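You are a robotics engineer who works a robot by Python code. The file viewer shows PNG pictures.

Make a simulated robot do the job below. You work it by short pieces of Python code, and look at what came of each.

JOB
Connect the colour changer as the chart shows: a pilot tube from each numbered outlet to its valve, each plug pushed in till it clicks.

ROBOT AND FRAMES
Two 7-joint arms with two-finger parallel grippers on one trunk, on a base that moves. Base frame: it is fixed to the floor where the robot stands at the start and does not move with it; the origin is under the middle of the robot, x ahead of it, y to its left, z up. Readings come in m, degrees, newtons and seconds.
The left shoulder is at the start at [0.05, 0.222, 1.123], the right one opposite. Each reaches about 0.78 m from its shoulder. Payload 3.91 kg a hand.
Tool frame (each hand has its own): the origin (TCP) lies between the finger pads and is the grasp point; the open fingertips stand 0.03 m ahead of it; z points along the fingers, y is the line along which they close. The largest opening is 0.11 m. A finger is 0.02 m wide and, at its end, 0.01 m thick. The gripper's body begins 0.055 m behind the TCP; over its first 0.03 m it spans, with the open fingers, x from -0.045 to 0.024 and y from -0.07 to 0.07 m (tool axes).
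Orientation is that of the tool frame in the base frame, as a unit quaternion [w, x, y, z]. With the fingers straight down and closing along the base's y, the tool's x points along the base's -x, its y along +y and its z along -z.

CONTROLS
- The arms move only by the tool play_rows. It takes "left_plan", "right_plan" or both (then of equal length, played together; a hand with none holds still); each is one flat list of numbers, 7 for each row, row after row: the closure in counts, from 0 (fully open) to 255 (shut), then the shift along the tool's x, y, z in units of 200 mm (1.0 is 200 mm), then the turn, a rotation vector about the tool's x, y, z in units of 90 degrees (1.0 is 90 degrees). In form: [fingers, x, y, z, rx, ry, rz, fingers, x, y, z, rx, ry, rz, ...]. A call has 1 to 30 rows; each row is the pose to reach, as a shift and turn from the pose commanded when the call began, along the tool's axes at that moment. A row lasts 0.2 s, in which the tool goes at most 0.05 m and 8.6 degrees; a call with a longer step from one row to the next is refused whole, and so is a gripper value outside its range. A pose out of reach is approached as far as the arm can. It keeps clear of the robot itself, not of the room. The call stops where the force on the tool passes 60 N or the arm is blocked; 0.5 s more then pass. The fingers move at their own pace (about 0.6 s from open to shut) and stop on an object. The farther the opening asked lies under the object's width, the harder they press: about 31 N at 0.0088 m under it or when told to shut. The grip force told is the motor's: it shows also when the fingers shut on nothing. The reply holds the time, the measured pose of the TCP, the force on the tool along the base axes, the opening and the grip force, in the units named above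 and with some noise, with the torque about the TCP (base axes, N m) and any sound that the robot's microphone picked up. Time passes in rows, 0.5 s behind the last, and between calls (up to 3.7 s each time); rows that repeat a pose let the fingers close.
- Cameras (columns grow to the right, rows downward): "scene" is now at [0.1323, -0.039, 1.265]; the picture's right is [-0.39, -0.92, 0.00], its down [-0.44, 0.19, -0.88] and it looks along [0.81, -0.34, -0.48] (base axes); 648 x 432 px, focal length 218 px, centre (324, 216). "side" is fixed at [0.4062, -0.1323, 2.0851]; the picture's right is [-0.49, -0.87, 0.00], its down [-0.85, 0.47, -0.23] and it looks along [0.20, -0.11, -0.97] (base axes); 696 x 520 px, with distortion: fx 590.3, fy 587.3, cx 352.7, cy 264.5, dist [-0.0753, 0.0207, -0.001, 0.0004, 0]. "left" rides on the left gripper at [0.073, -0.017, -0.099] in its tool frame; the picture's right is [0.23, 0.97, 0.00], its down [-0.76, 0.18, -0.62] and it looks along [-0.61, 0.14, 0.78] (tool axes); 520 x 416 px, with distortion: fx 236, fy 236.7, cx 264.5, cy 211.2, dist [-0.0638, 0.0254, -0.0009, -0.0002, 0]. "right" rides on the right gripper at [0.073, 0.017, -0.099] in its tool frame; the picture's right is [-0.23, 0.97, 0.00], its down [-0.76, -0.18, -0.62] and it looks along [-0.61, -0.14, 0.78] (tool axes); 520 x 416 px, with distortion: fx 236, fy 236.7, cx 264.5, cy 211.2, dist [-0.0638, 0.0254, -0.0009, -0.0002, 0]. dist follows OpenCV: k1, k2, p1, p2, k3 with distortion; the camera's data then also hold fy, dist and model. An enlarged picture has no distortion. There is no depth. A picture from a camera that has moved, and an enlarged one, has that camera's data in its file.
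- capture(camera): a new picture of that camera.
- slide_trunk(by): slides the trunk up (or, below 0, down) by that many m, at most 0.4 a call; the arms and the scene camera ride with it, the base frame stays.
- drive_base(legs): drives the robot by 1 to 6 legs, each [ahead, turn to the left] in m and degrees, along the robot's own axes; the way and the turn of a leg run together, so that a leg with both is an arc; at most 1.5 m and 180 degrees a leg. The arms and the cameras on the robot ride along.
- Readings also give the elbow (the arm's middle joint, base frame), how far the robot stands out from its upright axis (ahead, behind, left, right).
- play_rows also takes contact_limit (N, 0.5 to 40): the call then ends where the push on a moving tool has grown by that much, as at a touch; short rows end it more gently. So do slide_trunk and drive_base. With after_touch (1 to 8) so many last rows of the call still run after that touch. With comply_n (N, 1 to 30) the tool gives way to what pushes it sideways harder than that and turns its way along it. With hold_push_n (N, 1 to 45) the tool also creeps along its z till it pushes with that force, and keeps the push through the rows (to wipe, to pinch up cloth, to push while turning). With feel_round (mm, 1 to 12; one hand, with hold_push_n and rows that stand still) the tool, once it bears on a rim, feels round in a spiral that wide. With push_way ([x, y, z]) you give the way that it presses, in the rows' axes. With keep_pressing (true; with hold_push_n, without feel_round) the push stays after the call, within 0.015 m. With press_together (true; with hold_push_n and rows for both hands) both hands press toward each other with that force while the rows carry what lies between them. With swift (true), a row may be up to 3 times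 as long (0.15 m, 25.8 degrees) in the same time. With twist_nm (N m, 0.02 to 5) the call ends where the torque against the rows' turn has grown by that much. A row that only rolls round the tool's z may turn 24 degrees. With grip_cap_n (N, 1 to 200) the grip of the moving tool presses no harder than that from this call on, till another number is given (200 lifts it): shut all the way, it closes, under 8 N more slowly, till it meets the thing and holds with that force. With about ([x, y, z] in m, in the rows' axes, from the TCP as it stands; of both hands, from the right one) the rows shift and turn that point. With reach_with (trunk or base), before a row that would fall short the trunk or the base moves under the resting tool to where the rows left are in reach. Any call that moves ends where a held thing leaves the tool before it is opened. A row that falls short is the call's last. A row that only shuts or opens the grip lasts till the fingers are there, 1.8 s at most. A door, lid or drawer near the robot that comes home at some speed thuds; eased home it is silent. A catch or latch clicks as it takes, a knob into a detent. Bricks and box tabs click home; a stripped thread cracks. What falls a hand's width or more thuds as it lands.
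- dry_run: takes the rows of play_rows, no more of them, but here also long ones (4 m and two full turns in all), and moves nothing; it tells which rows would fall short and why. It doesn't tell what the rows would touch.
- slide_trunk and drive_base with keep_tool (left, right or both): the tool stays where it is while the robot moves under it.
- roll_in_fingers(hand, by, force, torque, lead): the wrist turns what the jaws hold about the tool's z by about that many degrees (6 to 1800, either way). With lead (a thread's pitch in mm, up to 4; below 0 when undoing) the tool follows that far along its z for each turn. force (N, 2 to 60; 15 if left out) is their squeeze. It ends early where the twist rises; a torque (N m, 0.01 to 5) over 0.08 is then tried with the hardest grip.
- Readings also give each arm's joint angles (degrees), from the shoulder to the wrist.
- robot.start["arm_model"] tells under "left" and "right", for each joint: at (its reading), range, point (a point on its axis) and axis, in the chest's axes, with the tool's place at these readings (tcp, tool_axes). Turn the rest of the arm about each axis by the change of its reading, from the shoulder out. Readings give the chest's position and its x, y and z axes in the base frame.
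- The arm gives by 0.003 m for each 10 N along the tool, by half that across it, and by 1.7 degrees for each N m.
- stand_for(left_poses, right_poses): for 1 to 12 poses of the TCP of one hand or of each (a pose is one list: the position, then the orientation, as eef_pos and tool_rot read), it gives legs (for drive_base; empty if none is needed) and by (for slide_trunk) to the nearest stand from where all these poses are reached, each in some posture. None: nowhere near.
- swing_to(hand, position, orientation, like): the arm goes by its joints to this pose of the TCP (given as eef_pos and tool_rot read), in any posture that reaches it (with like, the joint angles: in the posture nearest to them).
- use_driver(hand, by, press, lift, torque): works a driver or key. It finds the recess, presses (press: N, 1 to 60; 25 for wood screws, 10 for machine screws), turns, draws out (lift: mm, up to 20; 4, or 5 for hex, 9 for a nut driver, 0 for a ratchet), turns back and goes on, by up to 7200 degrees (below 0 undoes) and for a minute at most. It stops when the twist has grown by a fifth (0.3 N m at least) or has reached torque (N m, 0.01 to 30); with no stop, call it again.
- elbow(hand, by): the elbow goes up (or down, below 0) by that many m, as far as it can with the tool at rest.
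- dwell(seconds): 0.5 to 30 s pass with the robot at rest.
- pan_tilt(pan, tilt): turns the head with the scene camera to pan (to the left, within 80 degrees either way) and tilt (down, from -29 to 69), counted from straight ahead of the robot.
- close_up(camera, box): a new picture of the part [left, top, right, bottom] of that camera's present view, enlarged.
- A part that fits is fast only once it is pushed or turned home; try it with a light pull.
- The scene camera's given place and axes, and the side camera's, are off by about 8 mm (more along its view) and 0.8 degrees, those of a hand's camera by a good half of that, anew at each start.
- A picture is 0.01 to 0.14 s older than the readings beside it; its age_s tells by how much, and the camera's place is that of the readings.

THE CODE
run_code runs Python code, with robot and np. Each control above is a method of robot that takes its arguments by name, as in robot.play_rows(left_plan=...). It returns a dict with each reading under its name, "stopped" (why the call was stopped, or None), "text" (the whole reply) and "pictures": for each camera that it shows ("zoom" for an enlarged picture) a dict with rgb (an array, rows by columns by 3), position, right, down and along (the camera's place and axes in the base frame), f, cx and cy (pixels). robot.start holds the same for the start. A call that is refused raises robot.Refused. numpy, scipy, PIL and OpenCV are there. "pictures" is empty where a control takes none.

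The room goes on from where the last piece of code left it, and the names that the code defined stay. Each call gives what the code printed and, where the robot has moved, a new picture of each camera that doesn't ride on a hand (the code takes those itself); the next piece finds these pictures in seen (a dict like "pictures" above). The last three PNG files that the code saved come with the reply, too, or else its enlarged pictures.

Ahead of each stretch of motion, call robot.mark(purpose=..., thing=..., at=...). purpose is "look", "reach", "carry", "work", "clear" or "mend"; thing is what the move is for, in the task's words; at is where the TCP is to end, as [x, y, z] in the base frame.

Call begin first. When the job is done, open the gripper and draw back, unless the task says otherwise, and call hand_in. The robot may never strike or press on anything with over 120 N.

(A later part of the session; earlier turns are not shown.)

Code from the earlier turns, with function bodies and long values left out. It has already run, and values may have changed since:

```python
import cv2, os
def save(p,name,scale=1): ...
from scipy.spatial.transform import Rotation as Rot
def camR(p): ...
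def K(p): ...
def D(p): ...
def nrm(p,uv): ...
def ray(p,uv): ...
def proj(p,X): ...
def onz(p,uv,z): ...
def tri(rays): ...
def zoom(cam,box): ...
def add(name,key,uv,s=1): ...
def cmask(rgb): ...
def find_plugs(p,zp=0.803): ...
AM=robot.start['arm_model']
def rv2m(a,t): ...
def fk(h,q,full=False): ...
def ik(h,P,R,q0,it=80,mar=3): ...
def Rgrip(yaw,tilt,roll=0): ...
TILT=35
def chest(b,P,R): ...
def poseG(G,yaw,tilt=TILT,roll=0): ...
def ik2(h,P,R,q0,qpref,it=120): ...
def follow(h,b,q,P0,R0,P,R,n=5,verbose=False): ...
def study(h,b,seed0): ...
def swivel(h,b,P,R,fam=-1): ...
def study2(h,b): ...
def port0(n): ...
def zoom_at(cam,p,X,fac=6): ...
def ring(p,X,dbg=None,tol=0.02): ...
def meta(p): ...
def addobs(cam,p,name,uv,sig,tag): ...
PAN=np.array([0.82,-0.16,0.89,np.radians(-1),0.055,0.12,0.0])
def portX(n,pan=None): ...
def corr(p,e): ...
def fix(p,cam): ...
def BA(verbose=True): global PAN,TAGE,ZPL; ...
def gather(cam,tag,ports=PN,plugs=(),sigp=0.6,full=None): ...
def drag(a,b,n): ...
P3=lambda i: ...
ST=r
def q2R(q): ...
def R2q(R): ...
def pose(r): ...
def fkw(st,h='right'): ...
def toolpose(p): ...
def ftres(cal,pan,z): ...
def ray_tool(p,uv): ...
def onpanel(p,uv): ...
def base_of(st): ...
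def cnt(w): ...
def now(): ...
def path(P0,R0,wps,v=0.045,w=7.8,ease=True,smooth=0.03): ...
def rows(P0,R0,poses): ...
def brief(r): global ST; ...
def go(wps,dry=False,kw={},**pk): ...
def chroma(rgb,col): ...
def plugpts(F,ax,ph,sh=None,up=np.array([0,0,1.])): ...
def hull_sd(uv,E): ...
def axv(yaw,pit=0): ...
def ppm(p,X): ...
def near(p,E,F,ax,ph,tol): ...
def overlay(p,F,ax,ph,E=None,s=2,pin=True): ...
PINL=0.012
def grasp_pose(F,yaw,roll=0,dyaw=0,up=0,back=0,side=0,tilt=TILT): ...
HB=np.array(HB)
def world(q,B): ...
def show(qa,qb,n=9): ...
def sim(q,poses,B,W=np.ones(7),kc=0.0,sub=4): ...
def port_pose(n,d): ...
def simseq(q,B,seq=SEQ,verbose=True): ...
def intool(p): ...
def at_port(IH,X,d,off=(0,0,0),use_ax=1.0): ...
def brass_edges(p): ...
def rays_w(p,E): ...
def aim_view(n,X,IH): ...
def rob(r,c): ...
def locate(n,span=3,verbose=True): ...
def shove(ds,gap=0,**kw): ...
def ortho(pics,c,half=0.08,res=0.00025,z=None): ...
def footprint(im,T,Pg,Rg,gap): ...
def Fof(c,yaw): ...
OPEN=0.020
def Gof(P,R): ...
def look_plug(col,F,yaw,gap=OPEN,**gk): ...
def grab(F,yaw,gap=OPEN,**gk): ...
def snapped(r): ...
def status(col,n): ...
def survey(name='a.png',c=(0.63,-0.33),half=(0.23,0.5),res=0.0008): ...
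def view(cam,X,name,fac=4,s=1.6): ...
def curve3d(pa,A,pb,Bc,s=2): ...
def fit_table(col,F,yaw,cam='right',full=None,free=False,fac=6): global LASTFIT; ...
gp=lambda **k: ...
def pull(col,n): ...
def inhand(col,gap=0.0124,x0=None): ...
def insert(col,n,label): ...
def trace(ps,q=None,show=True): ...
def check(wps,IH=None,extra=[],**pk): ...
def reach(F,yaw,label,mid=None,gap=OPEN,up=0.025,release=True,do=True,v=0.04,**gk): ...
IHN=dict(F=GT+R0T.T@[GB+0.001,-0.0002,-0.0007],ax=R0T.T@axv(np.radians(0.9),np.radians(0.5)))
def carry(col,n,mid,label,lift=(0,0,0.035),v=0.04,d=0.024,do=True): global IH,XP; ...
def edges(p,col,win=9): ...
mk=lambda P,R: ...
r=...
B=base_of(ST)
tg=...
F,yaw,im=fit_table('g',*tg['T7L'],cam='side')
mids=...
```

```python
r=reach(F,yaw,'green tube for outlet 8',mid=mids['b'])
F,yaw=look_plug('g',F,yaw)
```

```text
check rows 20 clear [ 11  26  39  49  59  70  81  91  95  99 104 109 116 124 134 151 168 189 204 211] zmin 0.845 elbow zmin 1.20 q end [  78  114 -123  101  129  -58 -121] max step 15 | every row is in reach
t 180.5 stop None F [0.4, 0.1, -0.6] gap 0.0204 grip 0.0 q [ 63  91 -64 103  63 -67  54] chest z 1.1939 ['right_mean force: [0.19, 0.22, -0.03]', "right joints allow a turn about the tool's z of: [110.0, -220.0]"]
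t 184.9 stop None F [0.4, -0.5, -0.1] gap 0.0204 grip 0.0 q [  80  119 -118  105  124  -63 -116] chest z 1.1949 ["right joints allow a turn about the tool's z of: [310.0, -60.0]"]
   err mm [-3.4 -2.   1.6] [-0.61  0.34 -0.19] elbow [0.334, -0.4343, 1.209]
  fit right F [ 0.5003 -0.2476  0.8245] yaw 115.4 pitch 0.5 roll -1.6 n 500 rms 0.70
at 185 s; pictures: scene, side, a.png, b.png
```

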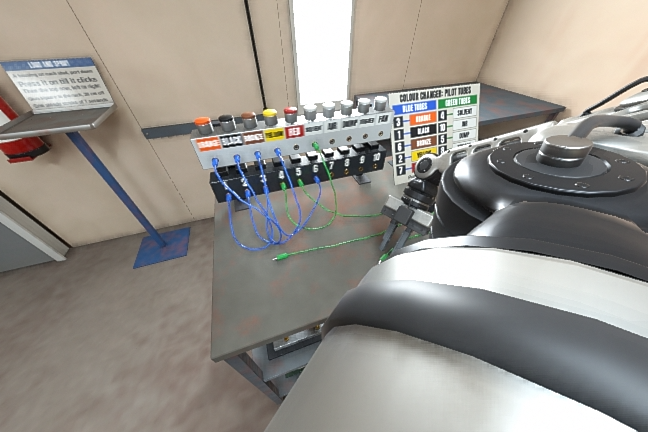

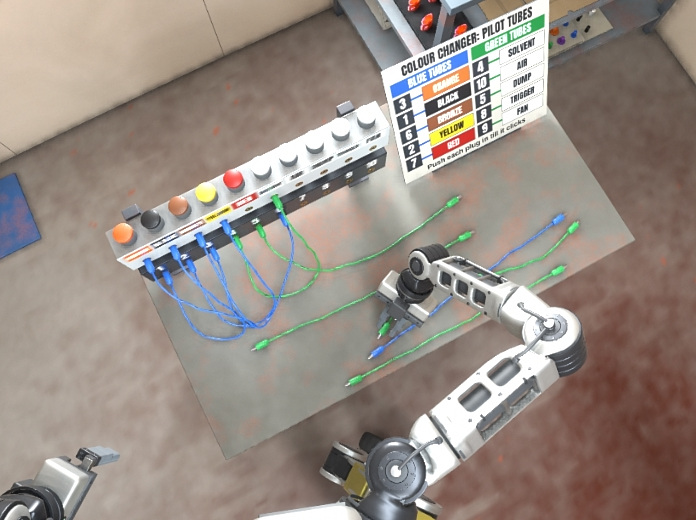

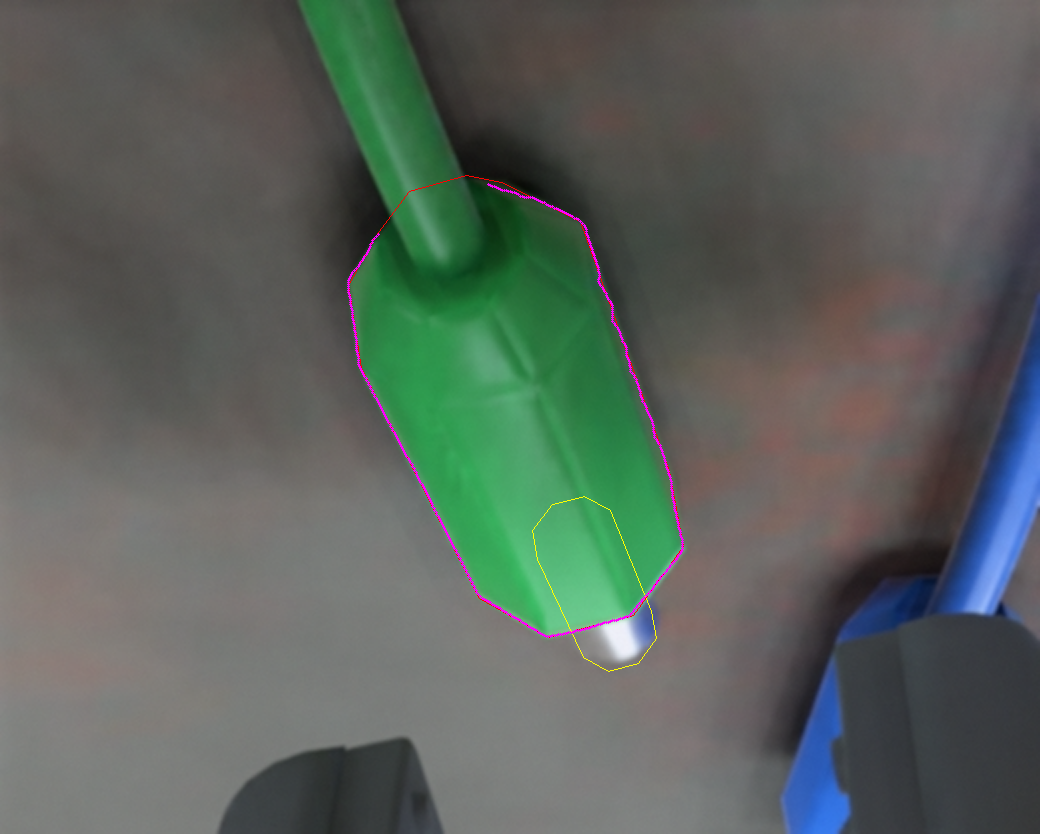

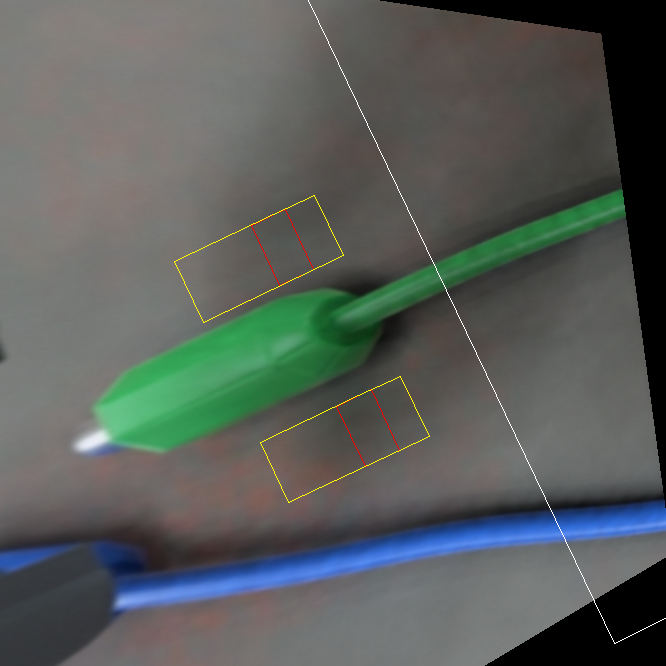

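```python
r=grab(F,yaw)
mid=[([0.575,-0.265,0.905],78),([0.675,-0.295,0.925],30),([0.745,-0.292,0.90],3)]
ok=carry('g','O8',mid,'green tube to outlet 8',lift=(0.005,0,0.035))
```

```text
t 186.8 stop None F [0.6, 0.3, 0.5] gap 0.0114 grip 31.7 q [  82  115 -124  101  126  -59 -119] chest z 1.1949 ['right_mean force: [0.32, 0.19, -0.14]', "right joints allow a turn about the tool's z of: [310.0, -60.0]"]
  in hand: fwd/side/up mm [-1.81 -0.01 -0.53] yaw/pitch/roll [ 0.5  0.4 -0.2] score 239 rms 1.47
  check rows 19 clear [211 207 203 201 200 195 186 175 165 156 147 136 123 105  84  64  43  23  11] zmin 0.853 elbow zmin 1.20 q end [ 34  96 -63  90  66 -34  51] max step 32 | every row is in reach
t 191.1 stop None F [0.8, 0.8, 0.6] gap 0.0114 grip 31.1 q [ 43 101 -74  98  60 -34  58] chest z 1.1938 ["right joints allow a turn about the tool's z of: [110.0, -360.0]"]
   rows 19 err mm [ 0.5  2.1 -0.2] deg [-0.    0.03 -0.05]
  in hand: fwd/side/up mm [-1.36 -0.16 -0.79] yaw/pitch/roll [ 0.9 -0.1  0.5] score 254 rms 1.48
  port O8 offset mm [ 1.64 -0.74  0.41] pts [('O5', 313, 0.1), ('O6', 285, 0.09), ('O7', 385, 0.06), ('O8', 141, 0.06), ('O9', 340, 0.04), ('O10', 312, 0.09)]
  tip to port: along -14.50 lat 2.14 up -0.84 mm; axis yaw -0.0 pitch -0.6
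at 191 s; pictures: scene, side, c.png, a.png, b.png
```

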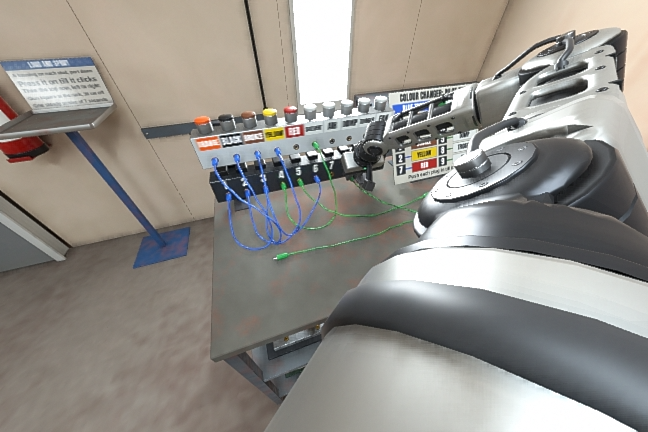

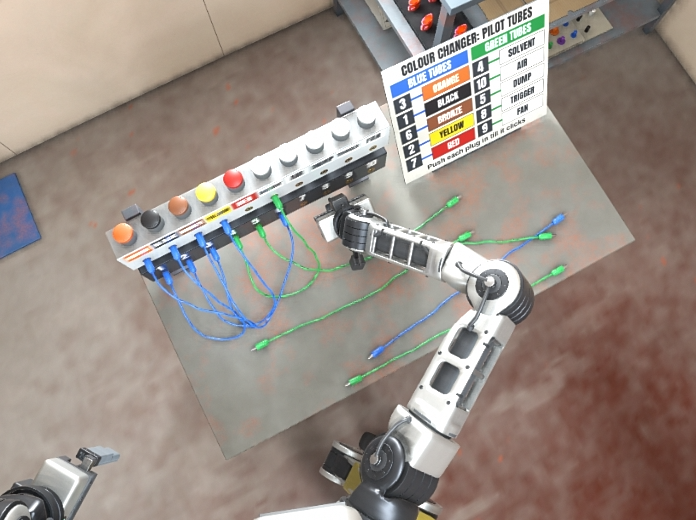

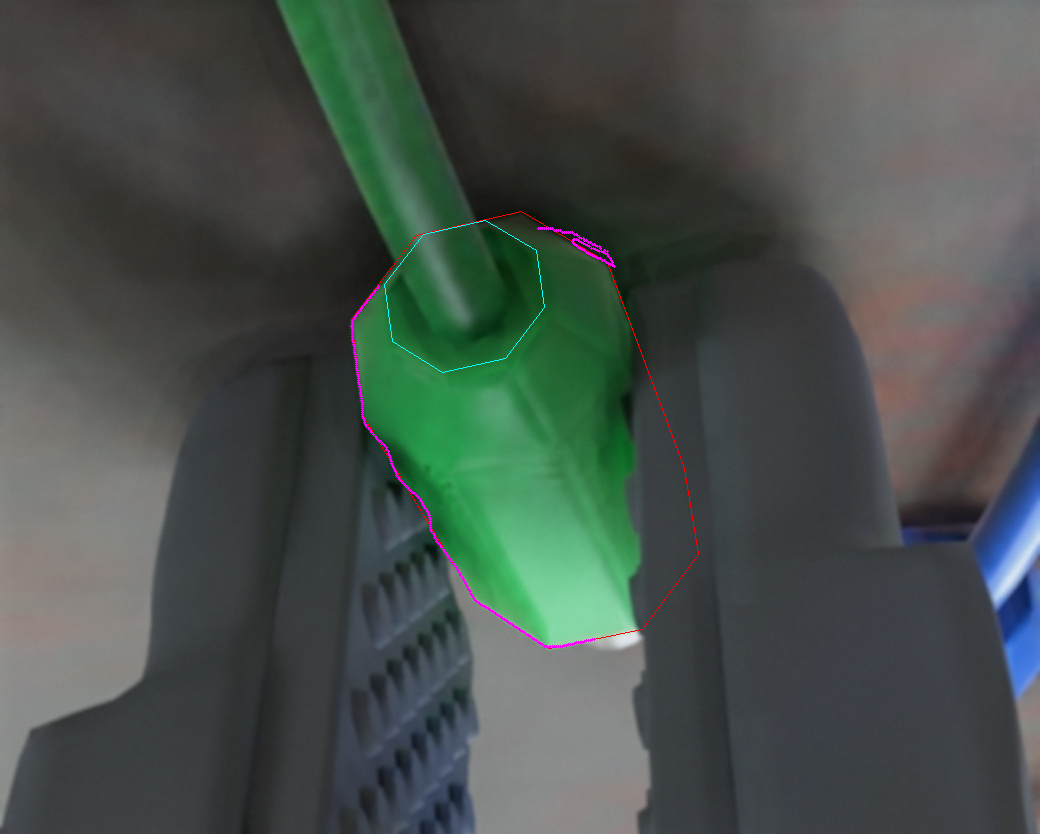

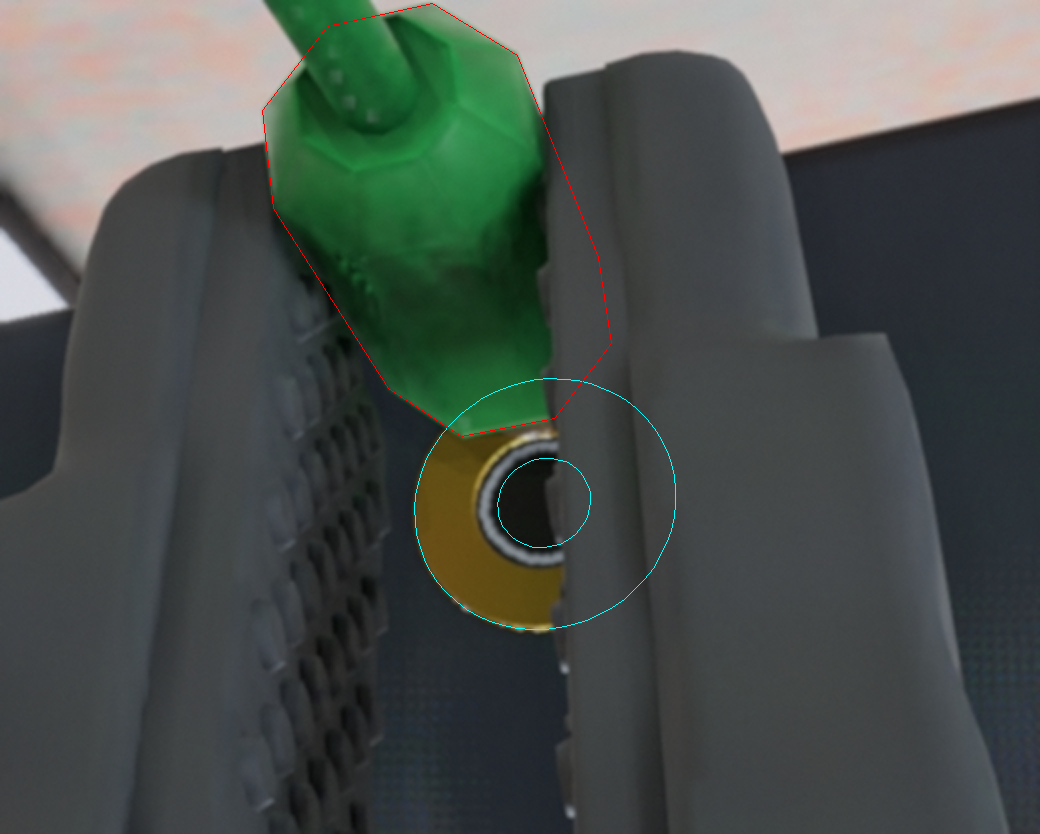

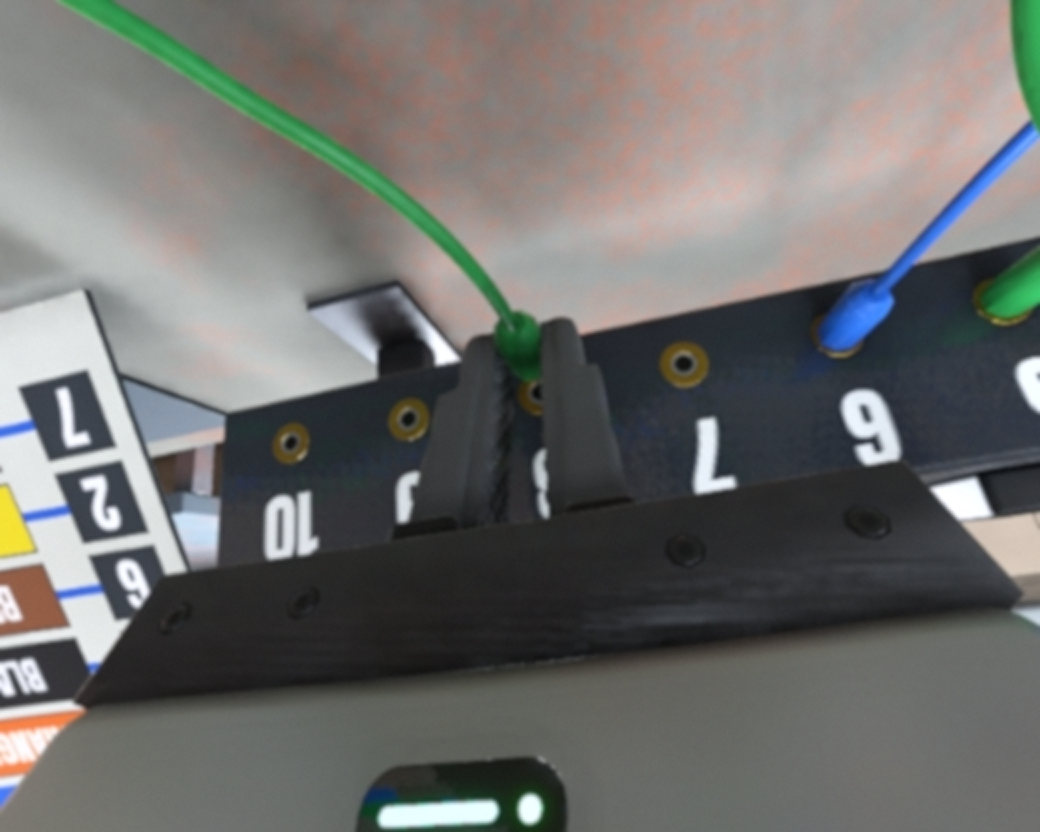

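```python
r=insert('g','O8','green plug into outlet 8')
if snapped(r): r=pull('g','O8')
survey('b.png');
```

```text
t 193.6 stop None F [-14.9, 2.6, 1.3] gap 0.0114 grip 31.0 q [ 43  97 -71  91  66 -36  49] chest z 1.192 ["right joints allow a turn about the tool's z of: [120.0, -220.0]", 'heard: snap']
  in hand: fwd/side/up mm [-1.31 -0.15 -0.95] yaw/pitch/roll [ 1.  -0.   0.9] score 245 rms 1.41
  tip to port: along 11.37 lat 0.25 up 0.24 mm; axis yaw 0.2 pitch -1.0
t 194.5 stop None F [2.2, 0.9, -1.1] gap 0.0114 grip 31.7 q [ 43  98 -72  92  64 -34  52] chest z 1.1928 ['right_mean force: [2.64, 1.91, -1.28]', "right joints allow a turn about the tool's z of: [120.0, -230.0]"]
  in hand: fwd/side/up mm [-1.41 -0.14 -0.91] yaw/pitch/roll [1.  0.  0.7] score 257 rms 1.48
  tip to port: along 11.11 lat 0.23 up 0.48 mm; axis yaw 0.4 pitch 0.1
   g [ 0.681 -0.536] yaw -81 area 425
   g [ 0.604 -0.016] yaw 88 area 443
   g [ 0.598 -0.517] yaw 97 area 470
   b [ 0.531 -0.723] yaw -86 area 424
   g [ 0.514 -0.665] yaw -111 area 462
   b [ 0.472 -0.224] yaw 97 area 412
   g [ 0.442 -0.154] yaw 88 area 431
at 195 s; pictures: scene, side, a.png, b.png
```

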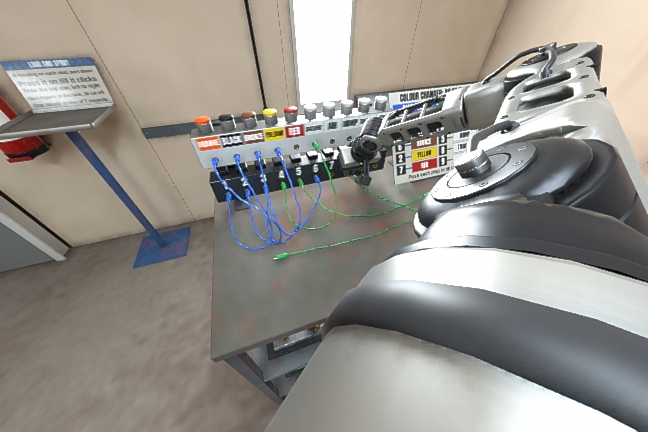

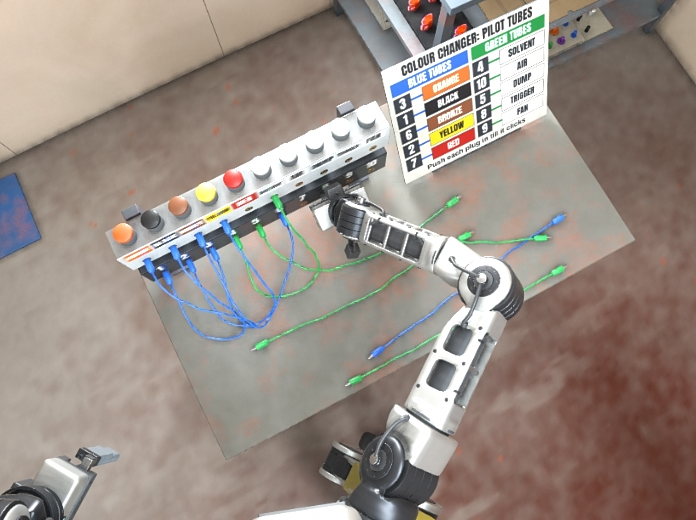

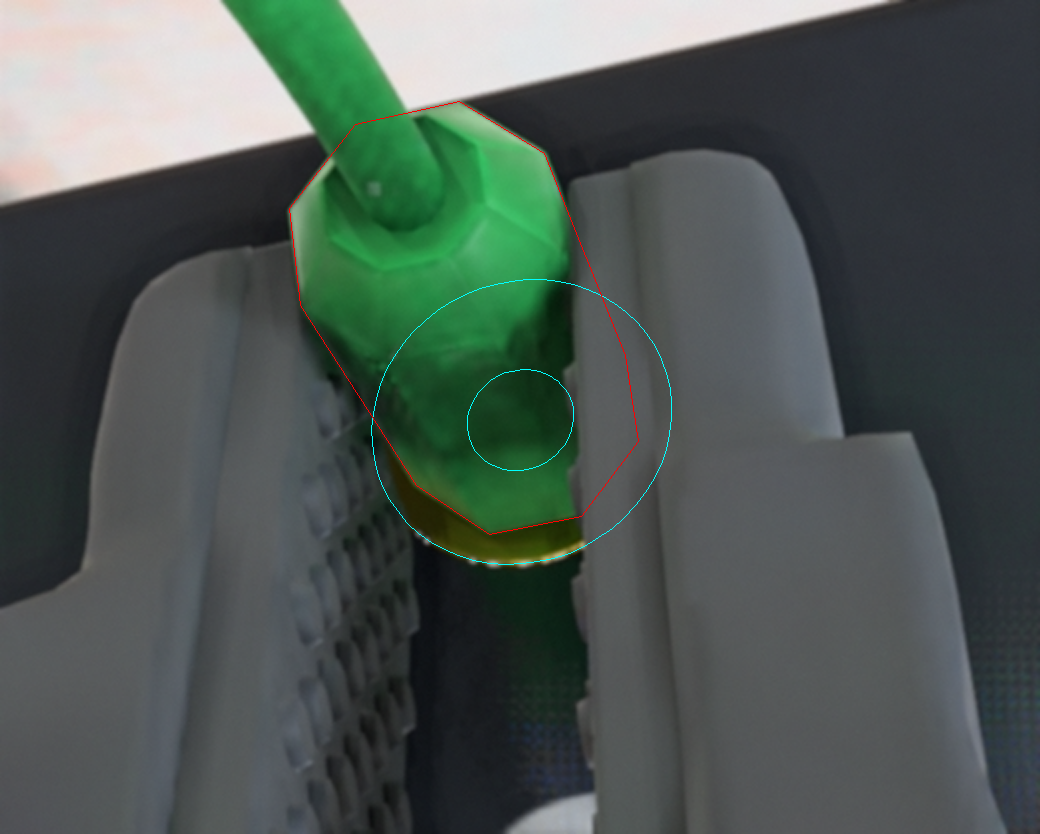

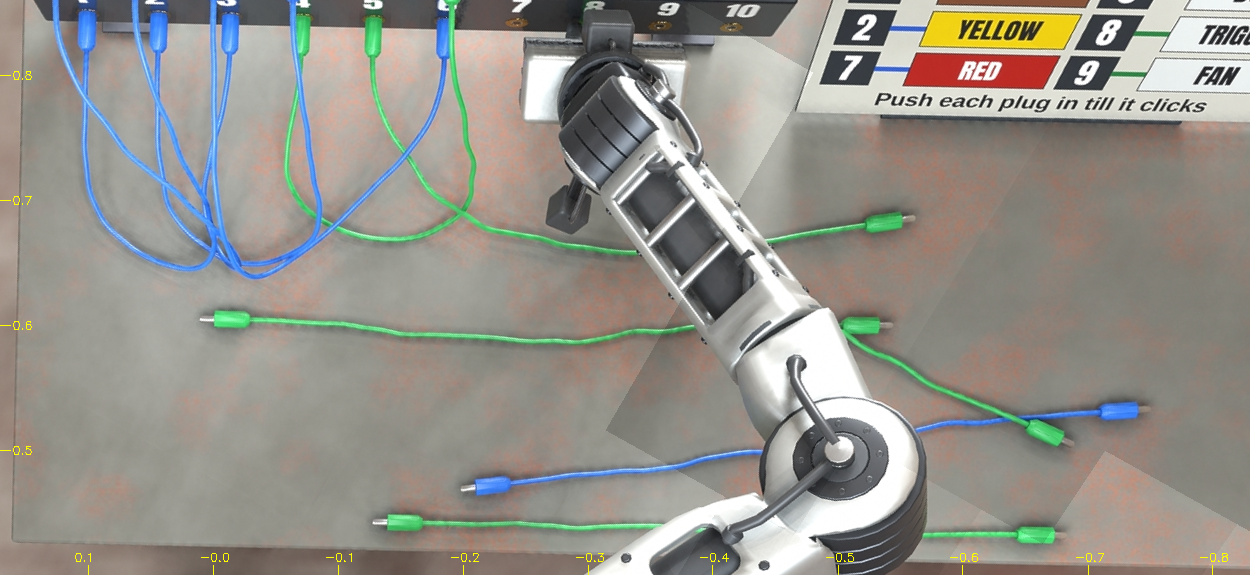

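```python
F,yaw,im=fit_table('b',*tg['T8L'],cam='side');save(im,'a.png')
mids={'a':[([0.70,-0.29,0.95],25),([0.58,-0.27,0.93],75)],
      'b':[([0.72,-0.29,0.97],30),([0.66,-0.28,0.98],75),([0.55,-0.25,0.92],100)],
      'c':[([0.71,-0.29,0.96],35),([0.63,-0.27,0.95],85),([0.53,-0.24,0.89],100)],
      'd':[([0.72,-0.29,0.99],20),([0.65,-0.26,1.02],65),([0.55,-0.23,0.94],97)]}
for k,m in mids.items():
    print(k);reach(F,yaw,'',mid=m,do=False)
```

```text
fit side F [ 0.4696 -0.2103  0.8249] yaw 96.6 pitch 0.0 roll 0.0 n 166 rms 0.64
a
  check rows 17 clear [  9  26  44  61  79  96 113 129 141 152 165 178 200 227 252 266 273] zmin 0.845 elbow zmin 1.20 q end [  82  126 -129  117  120  -44 -101] max step 22 | every row is in reach
b
  check rows 19 clear [  9  26  38  47  58  68  77  86  89  93  97 105 131 161 183 212 242 263 273] zmin 0.845 elbow zmin 1.22 q end [  77  124 -127  117  125  -40 -104] max step 21 | every row is in reach
c
  check rows 20 clear [  9  25  37  47  57  67  78  88  95 100 106 112 120 132 158 182 208 240 262 273] zmin 0.845 elbow zmin 1.22 q end [  76  123 -127  117  125  -40 -105] max step 21 | every row is in reach
d
  check rows 19 clear [  9  26  43  59  73  84  94 104 109 115 124 143 162 183 196 221 247 264 273] zmin 0.845 elbow zmin 1.21 q end [  79  125 -128  117  123  -42 -103] max step 20 | every row is in reach
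at 195 s; pictures: scene, side, a.png
```

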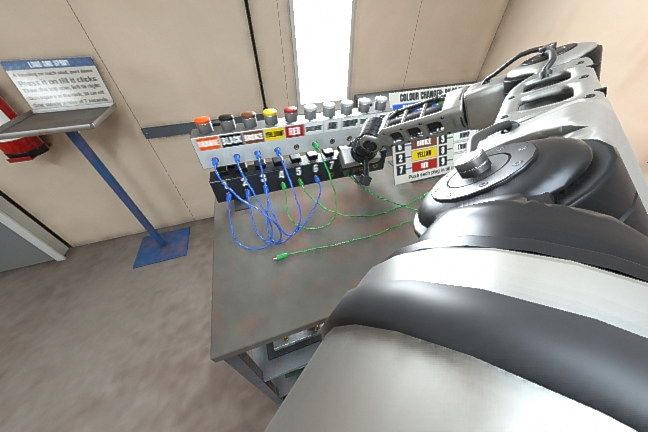

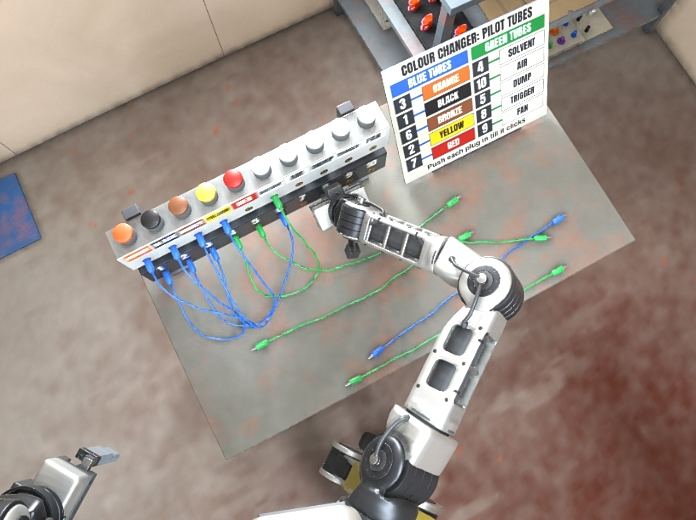

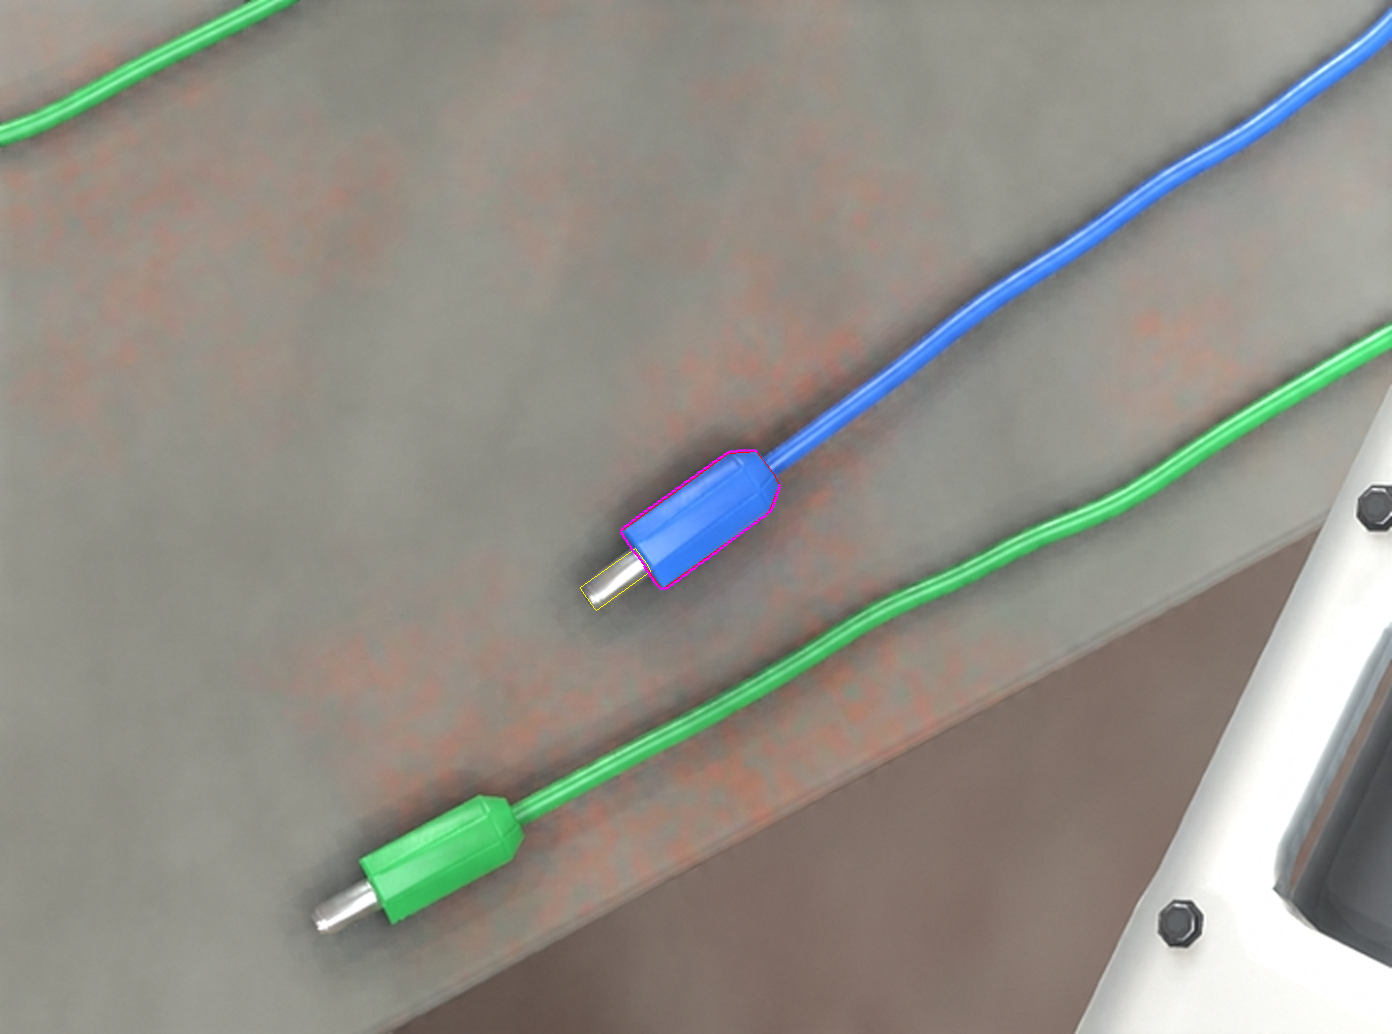

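```python
r=reach(F,yaw,'blue tube for outlet 7',mid=mids['c'])
F,yaw=look_plug('b',F,yaw)
view('scene',[0.72,-0.24,0.9],'c.png',4);
```

```text
check rows 20 clear [  9  25  37  47  57  67  78  88  95 100 106 112 120 132 158 182 208 240 262 273] zmin 0.845 elbow zmin 1.22 q end [  76  123 -127  117  125  -40 -105] max step 21 | every row is in reach
t 195.2 stop None F [0.1, -0.4, -0.4] gap 0.0206 grip 0.0 q [ 43  98 -72  92  64 -34  53] chest z 1.1928 ['right_mean force: [0.95, -0.07, -0.32]', "right joints allow a turn about the tool's z of: [120.0, -230.0]"]
t 199.3 stop None F [0.3, 1.0, -0.3] gap 0.0206 grip 0.0 q [  73  126 -120  120  125  -43 -102] chest z 1.1928 ["right joints allow a turn about the tool's z of: [300.0, -80.0]"]
   err mm [-1.9  2.1 -0.6] [ 0.03  0.12 -0.17] elbow [0.2963, -0.4326, 1.2304]
  fit right F [ 0.4684 -0.2101  0.8252] yaw 97.1 pitch 0.5 roll -1.0 n 517 rms 0.61
at 199 s; pictures: scene, side, a.png, b.png, c.png
```

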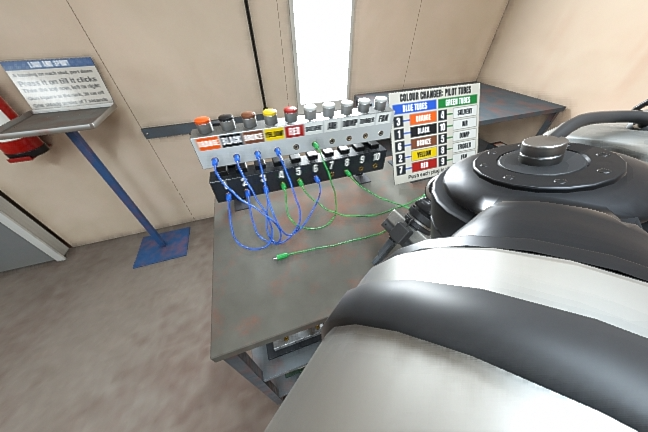

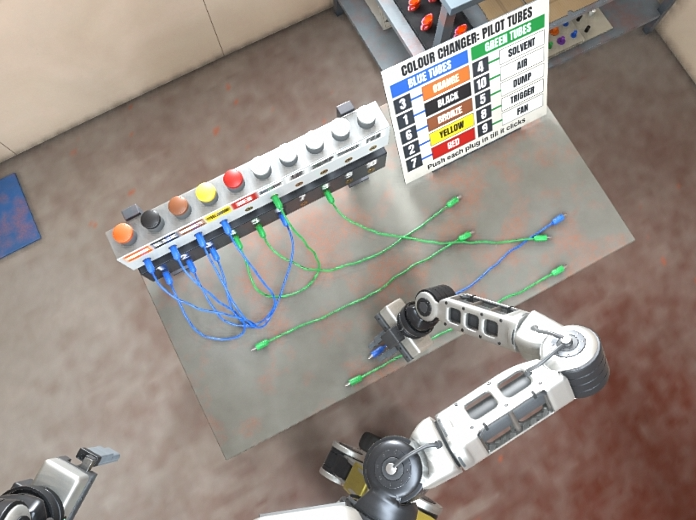

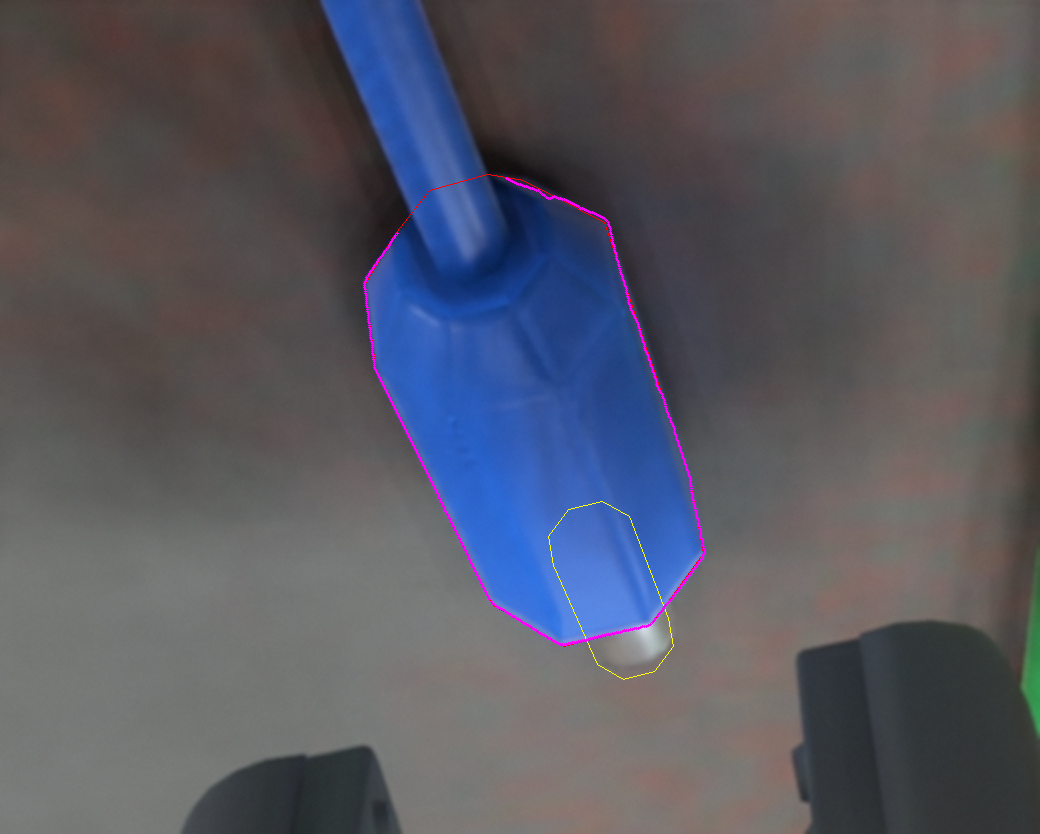

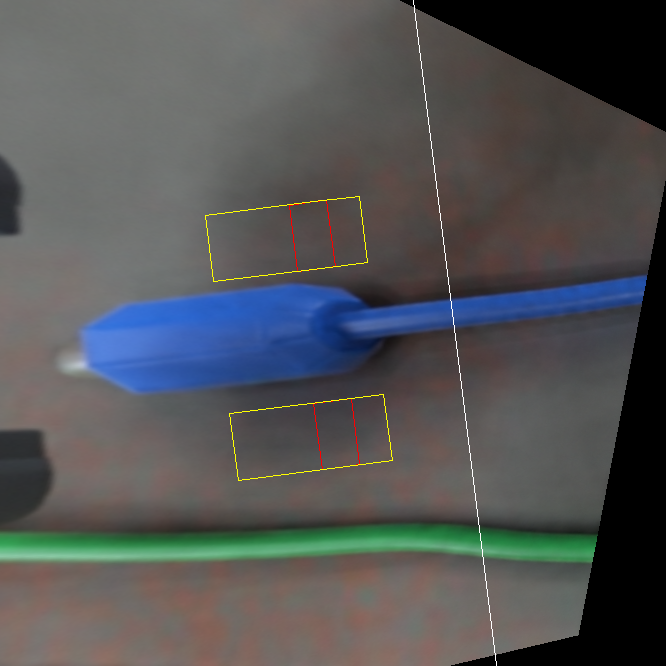

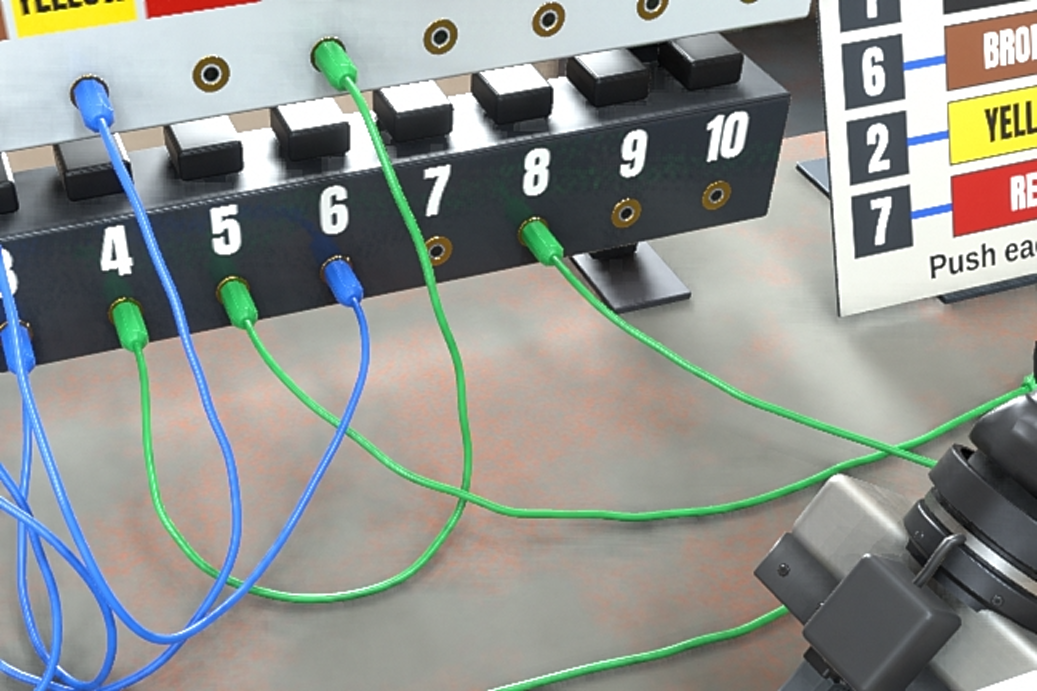

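```python
def cloud(col,lo,hi,cams=('side','scene'),fac=(5,4),res=0.002):
    c=(np.array(lo)+hi)/2;ms=[]
    for cam,f in zip(cams,fac):
        p=fix(zoom_at(cam,fix(robot.capture(camera=cam)['pictures'][cam],cam),c,f),cam);im=p['rgb'].astype(int)
        m=(im[...,1]>im[...,0]+35)&(im[...,1]>im[...,2]+25) if col=='g' else (im[...,2]>im[...,0]+60)&(im[...,2]>im[...,1]+30)
        ms.append((p,cv2.dilate(m.astype(np.uint8),np.ones((3,3),np.uint8))>0))
    Q=np.stack(np.meshgrid(*[np.arange(a,b,res) for a,b in zip(lo,hi)],indexing='ij'),-1).reshape(-1,3)
    for p,m in ms:
        u=np.round(proj(p,Q)).astype(int);ok=(u[:,0]>=0)&(u[:,1]>=0)&(u[:,0]<m.shape[1])&(u[:,1]<m.shape[0]);Q=Q[ok];u=u[ok];Q=Q[m[u[:,1],u[:,0]]]
    return Q
Q6=cloud('g',[0.64,-0.24,0.82],[0.82,-0.16,1.02])
for z in np.arange(1.01,0.83,-0.01):
    s=Q6[(np.abs(Q6[:,2]-z)<0.005)]
    if z>0.9 or True: print(round(z,2),len(s),np.unique((s[:,:2]/0.006).round()*6,axis=0).astype(int).tolist()[:12])
r=grab(F,yaw,back=0.001)
```

```text
1.01 743 [[642, -204], [642, -198], [660, -168], [666, -168], [666, -162], [672, -168], [672, -162], [744, -180], [750, -180], [756, -186], [756, -180], [762, -186]]
1.0 579 [[642, -216], [642, -210], [642, -204], [660, -174], [660, -168], [666, -174], [666, -168], [738, -186], [744, -186], [744, -180], [750, -186], [750, -180]]
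0.99 272 [[642, -228], [642, -222], [642, -216], [642, -168], [660, -174], [660, -168], [666, -174], [666, -168], [732, -186], [738, -186], [744, -186], [750, -186]]
0.98 227 [[642, -234], [642, -228], [642, -222], [642, -174], [642, -168], [648, -174], [660, -174], [666, -180], [666, -174], [726, -192], [732, -192], [732, -186]]
0.97 238 [[642, -240], [642, -234], [642, -174], [642, -168], [648, -180], [648, -174], [660, -180], [666, -180], [666, -174], [672, -174], [720, -192], [726, -192]]
0.96 199 [[642, -174], [648, -180], [648, -174], [654, -180], [666, -186], [666, -180], [672, -180], [708, -192], [714, -192], [720, -198], [720, -192], [726, -198]]
0.95 205 [[648, -180], [654, -186], [654, -180], [660, -186], [666, -186], [666, -180], [672, -186], [672, -180], [708, -192], [714, -198], [714, -192], [720, -198]]
0.94 213 [[648, -180], [654, -186], [654, -180], [660, -186], [660, -180], [666, -192], [666, -186], [672, -186], [708, -198], [714, -198], [714, -192], [720, -198]]
0.93 179 [[654, -186], [654, -180], [660, -186], [660, -180], [666, -192], [666, -186], [672, -192], [672, -186], [702, -198], [708, -204], [708, -198], [714, -204]]
0.92 182 [[654, -180], [660, -192], [660, -186], [666, -192], [666, -186], [672, -192], [672, -186], [690, -198], [696, -204], [696, -198], [702, -204], [708, -204]]
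0.91 193 [[660, -186], [666, -192], [666, -186], [672, -192], [690, -198], [696, -204], [696, -198], [702, -204], [708, -204], [708, -198], [714, -204], [720, -204]]
0.9 228 [[654, -168], [654, -162], [660, -168], [660, -162], [666, -192], [666, -186], [672, -198], [672, -192], [678, -198], [678, -192], [684, -198], [690, -204]]
0.89 268 [[654, -174], [654, -168], [654, -162], [660, -180], [660, -174], [660, -168], [660, -162], [666, -192], [672, -198], [672, -192], [678, -198], [678, -192]]
0.88 298 [[660, -180], [660, -174], [660, -168], [666, -192], [666, -186], [666, -180], [666, -174], [672, -198], [672, -192], [672, -180], [678, -198], [678, -192]]
0.87 375 [[666, -186], [666, -180], [672, -192], [672, -186], [672, -180], [678, -198], [678, -192], [684, -204], [684, -198], [690, -204], [690, -198], [690, -180]]
0.86 438 [[672, -192], [672, -186], [678, -204], [678, -198], [678, -192], [678, -186], [684, -204], [684, -198], [684, -192], [684, -186], [690, -204], [690, -198]]
0.85 381 [[666, -234], [666, -228], [666, -222], [666, -180], [672, -222], [672, -216], [672, -210], [672, -204], [672, -192], [672, -186], [672, -180], [678, -216]]
0.84 465 [[666, -240], [666, -234], [666, -228], [666, -222], [666, -174], [666, -168], [672, -240], [672, -234], [672, -228], [672, -222], [672, -216], [672, -210]]
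0.83 399 [[666, -174], [666, -168], [666, -162], [672, -240], [672, -234], [672, -228], [672, -186], [672, -180], [672, -174], [672, -168], [672, -162], [678, -192]]
t 201.1 stop None F [0.7, -0.3, -0.2] gap 0.0117 grip 30.6 q [  75  123 -126  117  125  -40 -104] chest z 1.1928 ['right_mean force: [0.04, -0.38, 0.4]', "right joints allow a turn about the tool's z of: [300.0, -80.0]"]
at 201 s; pictures: scene, side, 1551_zoom.png, 1553_zoom.png
```

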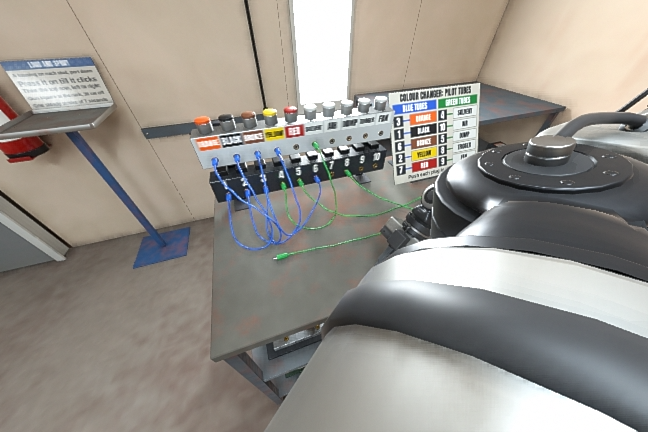

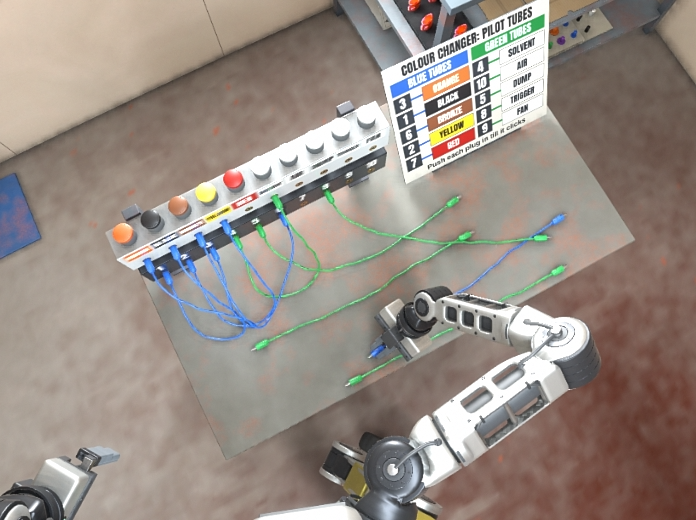

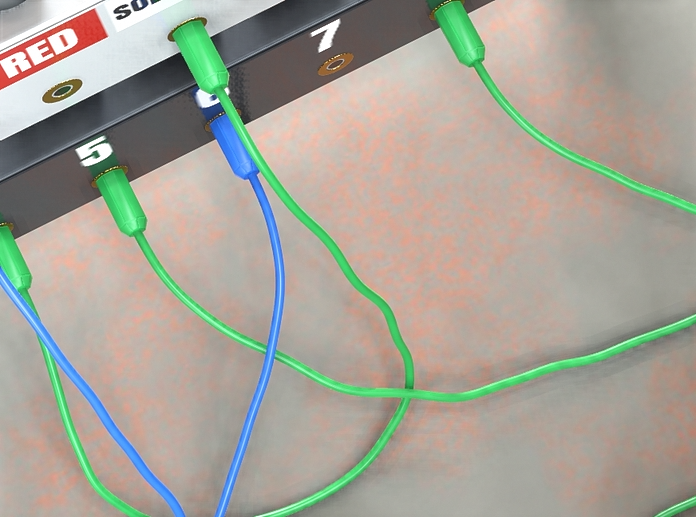

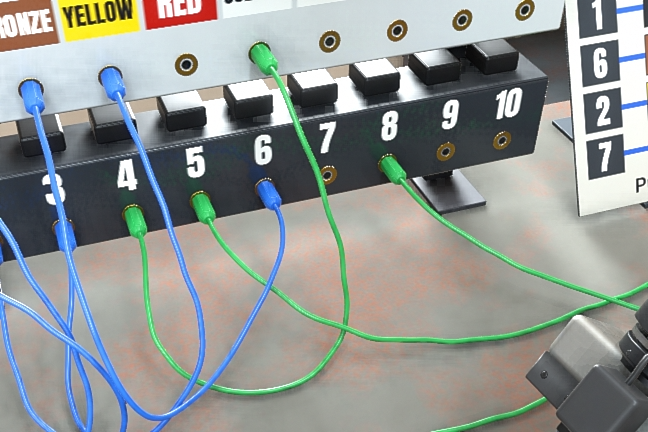

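```python
ROLL=0
def at_port(IH,X,d,off=(0,0,0),use_ax=1.0):
    NAX=axv(PAN[3]);R=Rgrip(np.degrees(PAN[3]),TILT,ROLL);a=R@IH['ax'];c=np.cross(a,NAX)
    R=Rot.from_rotvec(c*use_ax).as_matrix()@R
    tip=IH['F']+IH['ax']*PINL
    return X-NAX*(d-PINL)+np.array(off)-R@tip,R
def reach(F,yaw,label,mid=None,gap=OPEN,up=0.025,release=True,do=True,v=0.04,**gk):
    P,R,_=now();G=Gof(P,R);NAX=axv(PAN[3]);Pg,Rg=grasp_pose(F,yaw,**gk);gk2=dict(gk);gk2['up']=up;Pp,Rp=grasp_pose(F,yaw,**gk2)
    u=-R[:,2];u=u-NAX*(u@NAX);u/=np.linalg.norm(u)
    wps=[(P-NAX*0.028+u*0.032,R,gap)] if release else []
    for m in (mid or []): wps.append((*poseG(m[0],m[1],*m[2:]),gap))
    wps.append((Pp,Rp,gap))
    ok=check(wps,extra=[(Pg,Rg,gap)],v=v,w=7.8)
    if not(ok and do): return None
    if release:
        robot.mark(purpose='clear',thing='plug just clicked in',at=[float(x) for x in wps[0][0]])
        brief(robot.play_rows(right_plan=rows(P,R,[(P,R,gap)])));P,R,_=now()
    ps=path(P,R,wps,v=v,w=7.8)
    robot.mark(purpose='reach',thing=label,at=[float(x) for x in Pg])
    r=brief(robot.play_rows(right_plan=rows(P,R,ps)));P,R,_=now()
    print('   err mm',((P-Pp)*1000).round(1),np.degrees(Rot.from_matrix(R@Rp.T).as_rotvec()).round(2),'elbow',r['right_elbow']);return r
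ROLL=17
Pt,Rt=at_port(IHN,portX('O7'),0);print((Pt+HB[:8]@Rt.T).round(3))
ms={'a':[([0.56,-0.235,0.905],75),([0.67,-0.265,0.93],35,TILT,8),([0.745,-0.247,0.902],6,TILT,17)],
    'b':[([0.57,-0.22,0.92],85),([0.68,-0.25,0.94],45,TILT,3),([0.748,-0.247,0.905],10,TILT,15)],
    'c':[([0.58,-0.23,0.92],92),([0.69,-0.26,0.94],55,TILT,0),([0.75,-0.25,0.905],15,TILT,13)]}
for k,m in ms.items():
    print(k);carry('b','O7',m,'',lift=(0.005,0,0.035),do=False)
```

```text
[[ 0.776 -0.318  0.957]
 [ 0.741 -0.331  1.006]
 [ 0.78  -0.203  0.992]
 [ 0.746 -0.217  1.041]
 [ 0.735 -0.308  0.931]
 [ 0.7   -0.322  0.979]
 [ 0.739 -0.193  0.966]
 [ 0.705 -0.207  1.014]]
a
  in hand: fwd/side/up mm [ 1.29 -0.38  1.38] yaw/pitch/roll [-0.2 -0.2  3.2] score 170 rms 1.85
  check rows 16 clear [269 263 247 222 199 181 165 150 135 120 101  80  60  39  20  11] zmin 0.855 elbow zmin 1.23 q end [-15 106 -28  90  99 -10  42] max step 32 | every row is in reach
b
  in hand: fwd/side/up mm [ 1.14 -0.4   1.41] yaw/pitch/roll [ 0.  -0.2  1.3] score 174 rms 1.97
  check rows 18 clear [269 262 239 214 186 169 152 137 122 109  99  87  73  58  43  28  16  11] zmin 0.855 elbow zmin 1.21 q end [ 33  96 -63  90  85 -23  44] max step 22 | every row is in reach
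c
  in hand: fwd/side/up mm [ 1.02 -0.32  1.45] yaw/pitch/roll [-0.3 -0.1  2.6] score 179 rms 1.78
  check rows 19 clear [269 261 233 202 175 157 138 121 104  89  82  77  68  57  45  33  22  15  11] zmin 0.854 elbow zmin 1.21 q end [ 40  96 -70  90  84 -24  44] max step 22 | every row is in reach
at 201 s; pictures: scene, side, c.png
```

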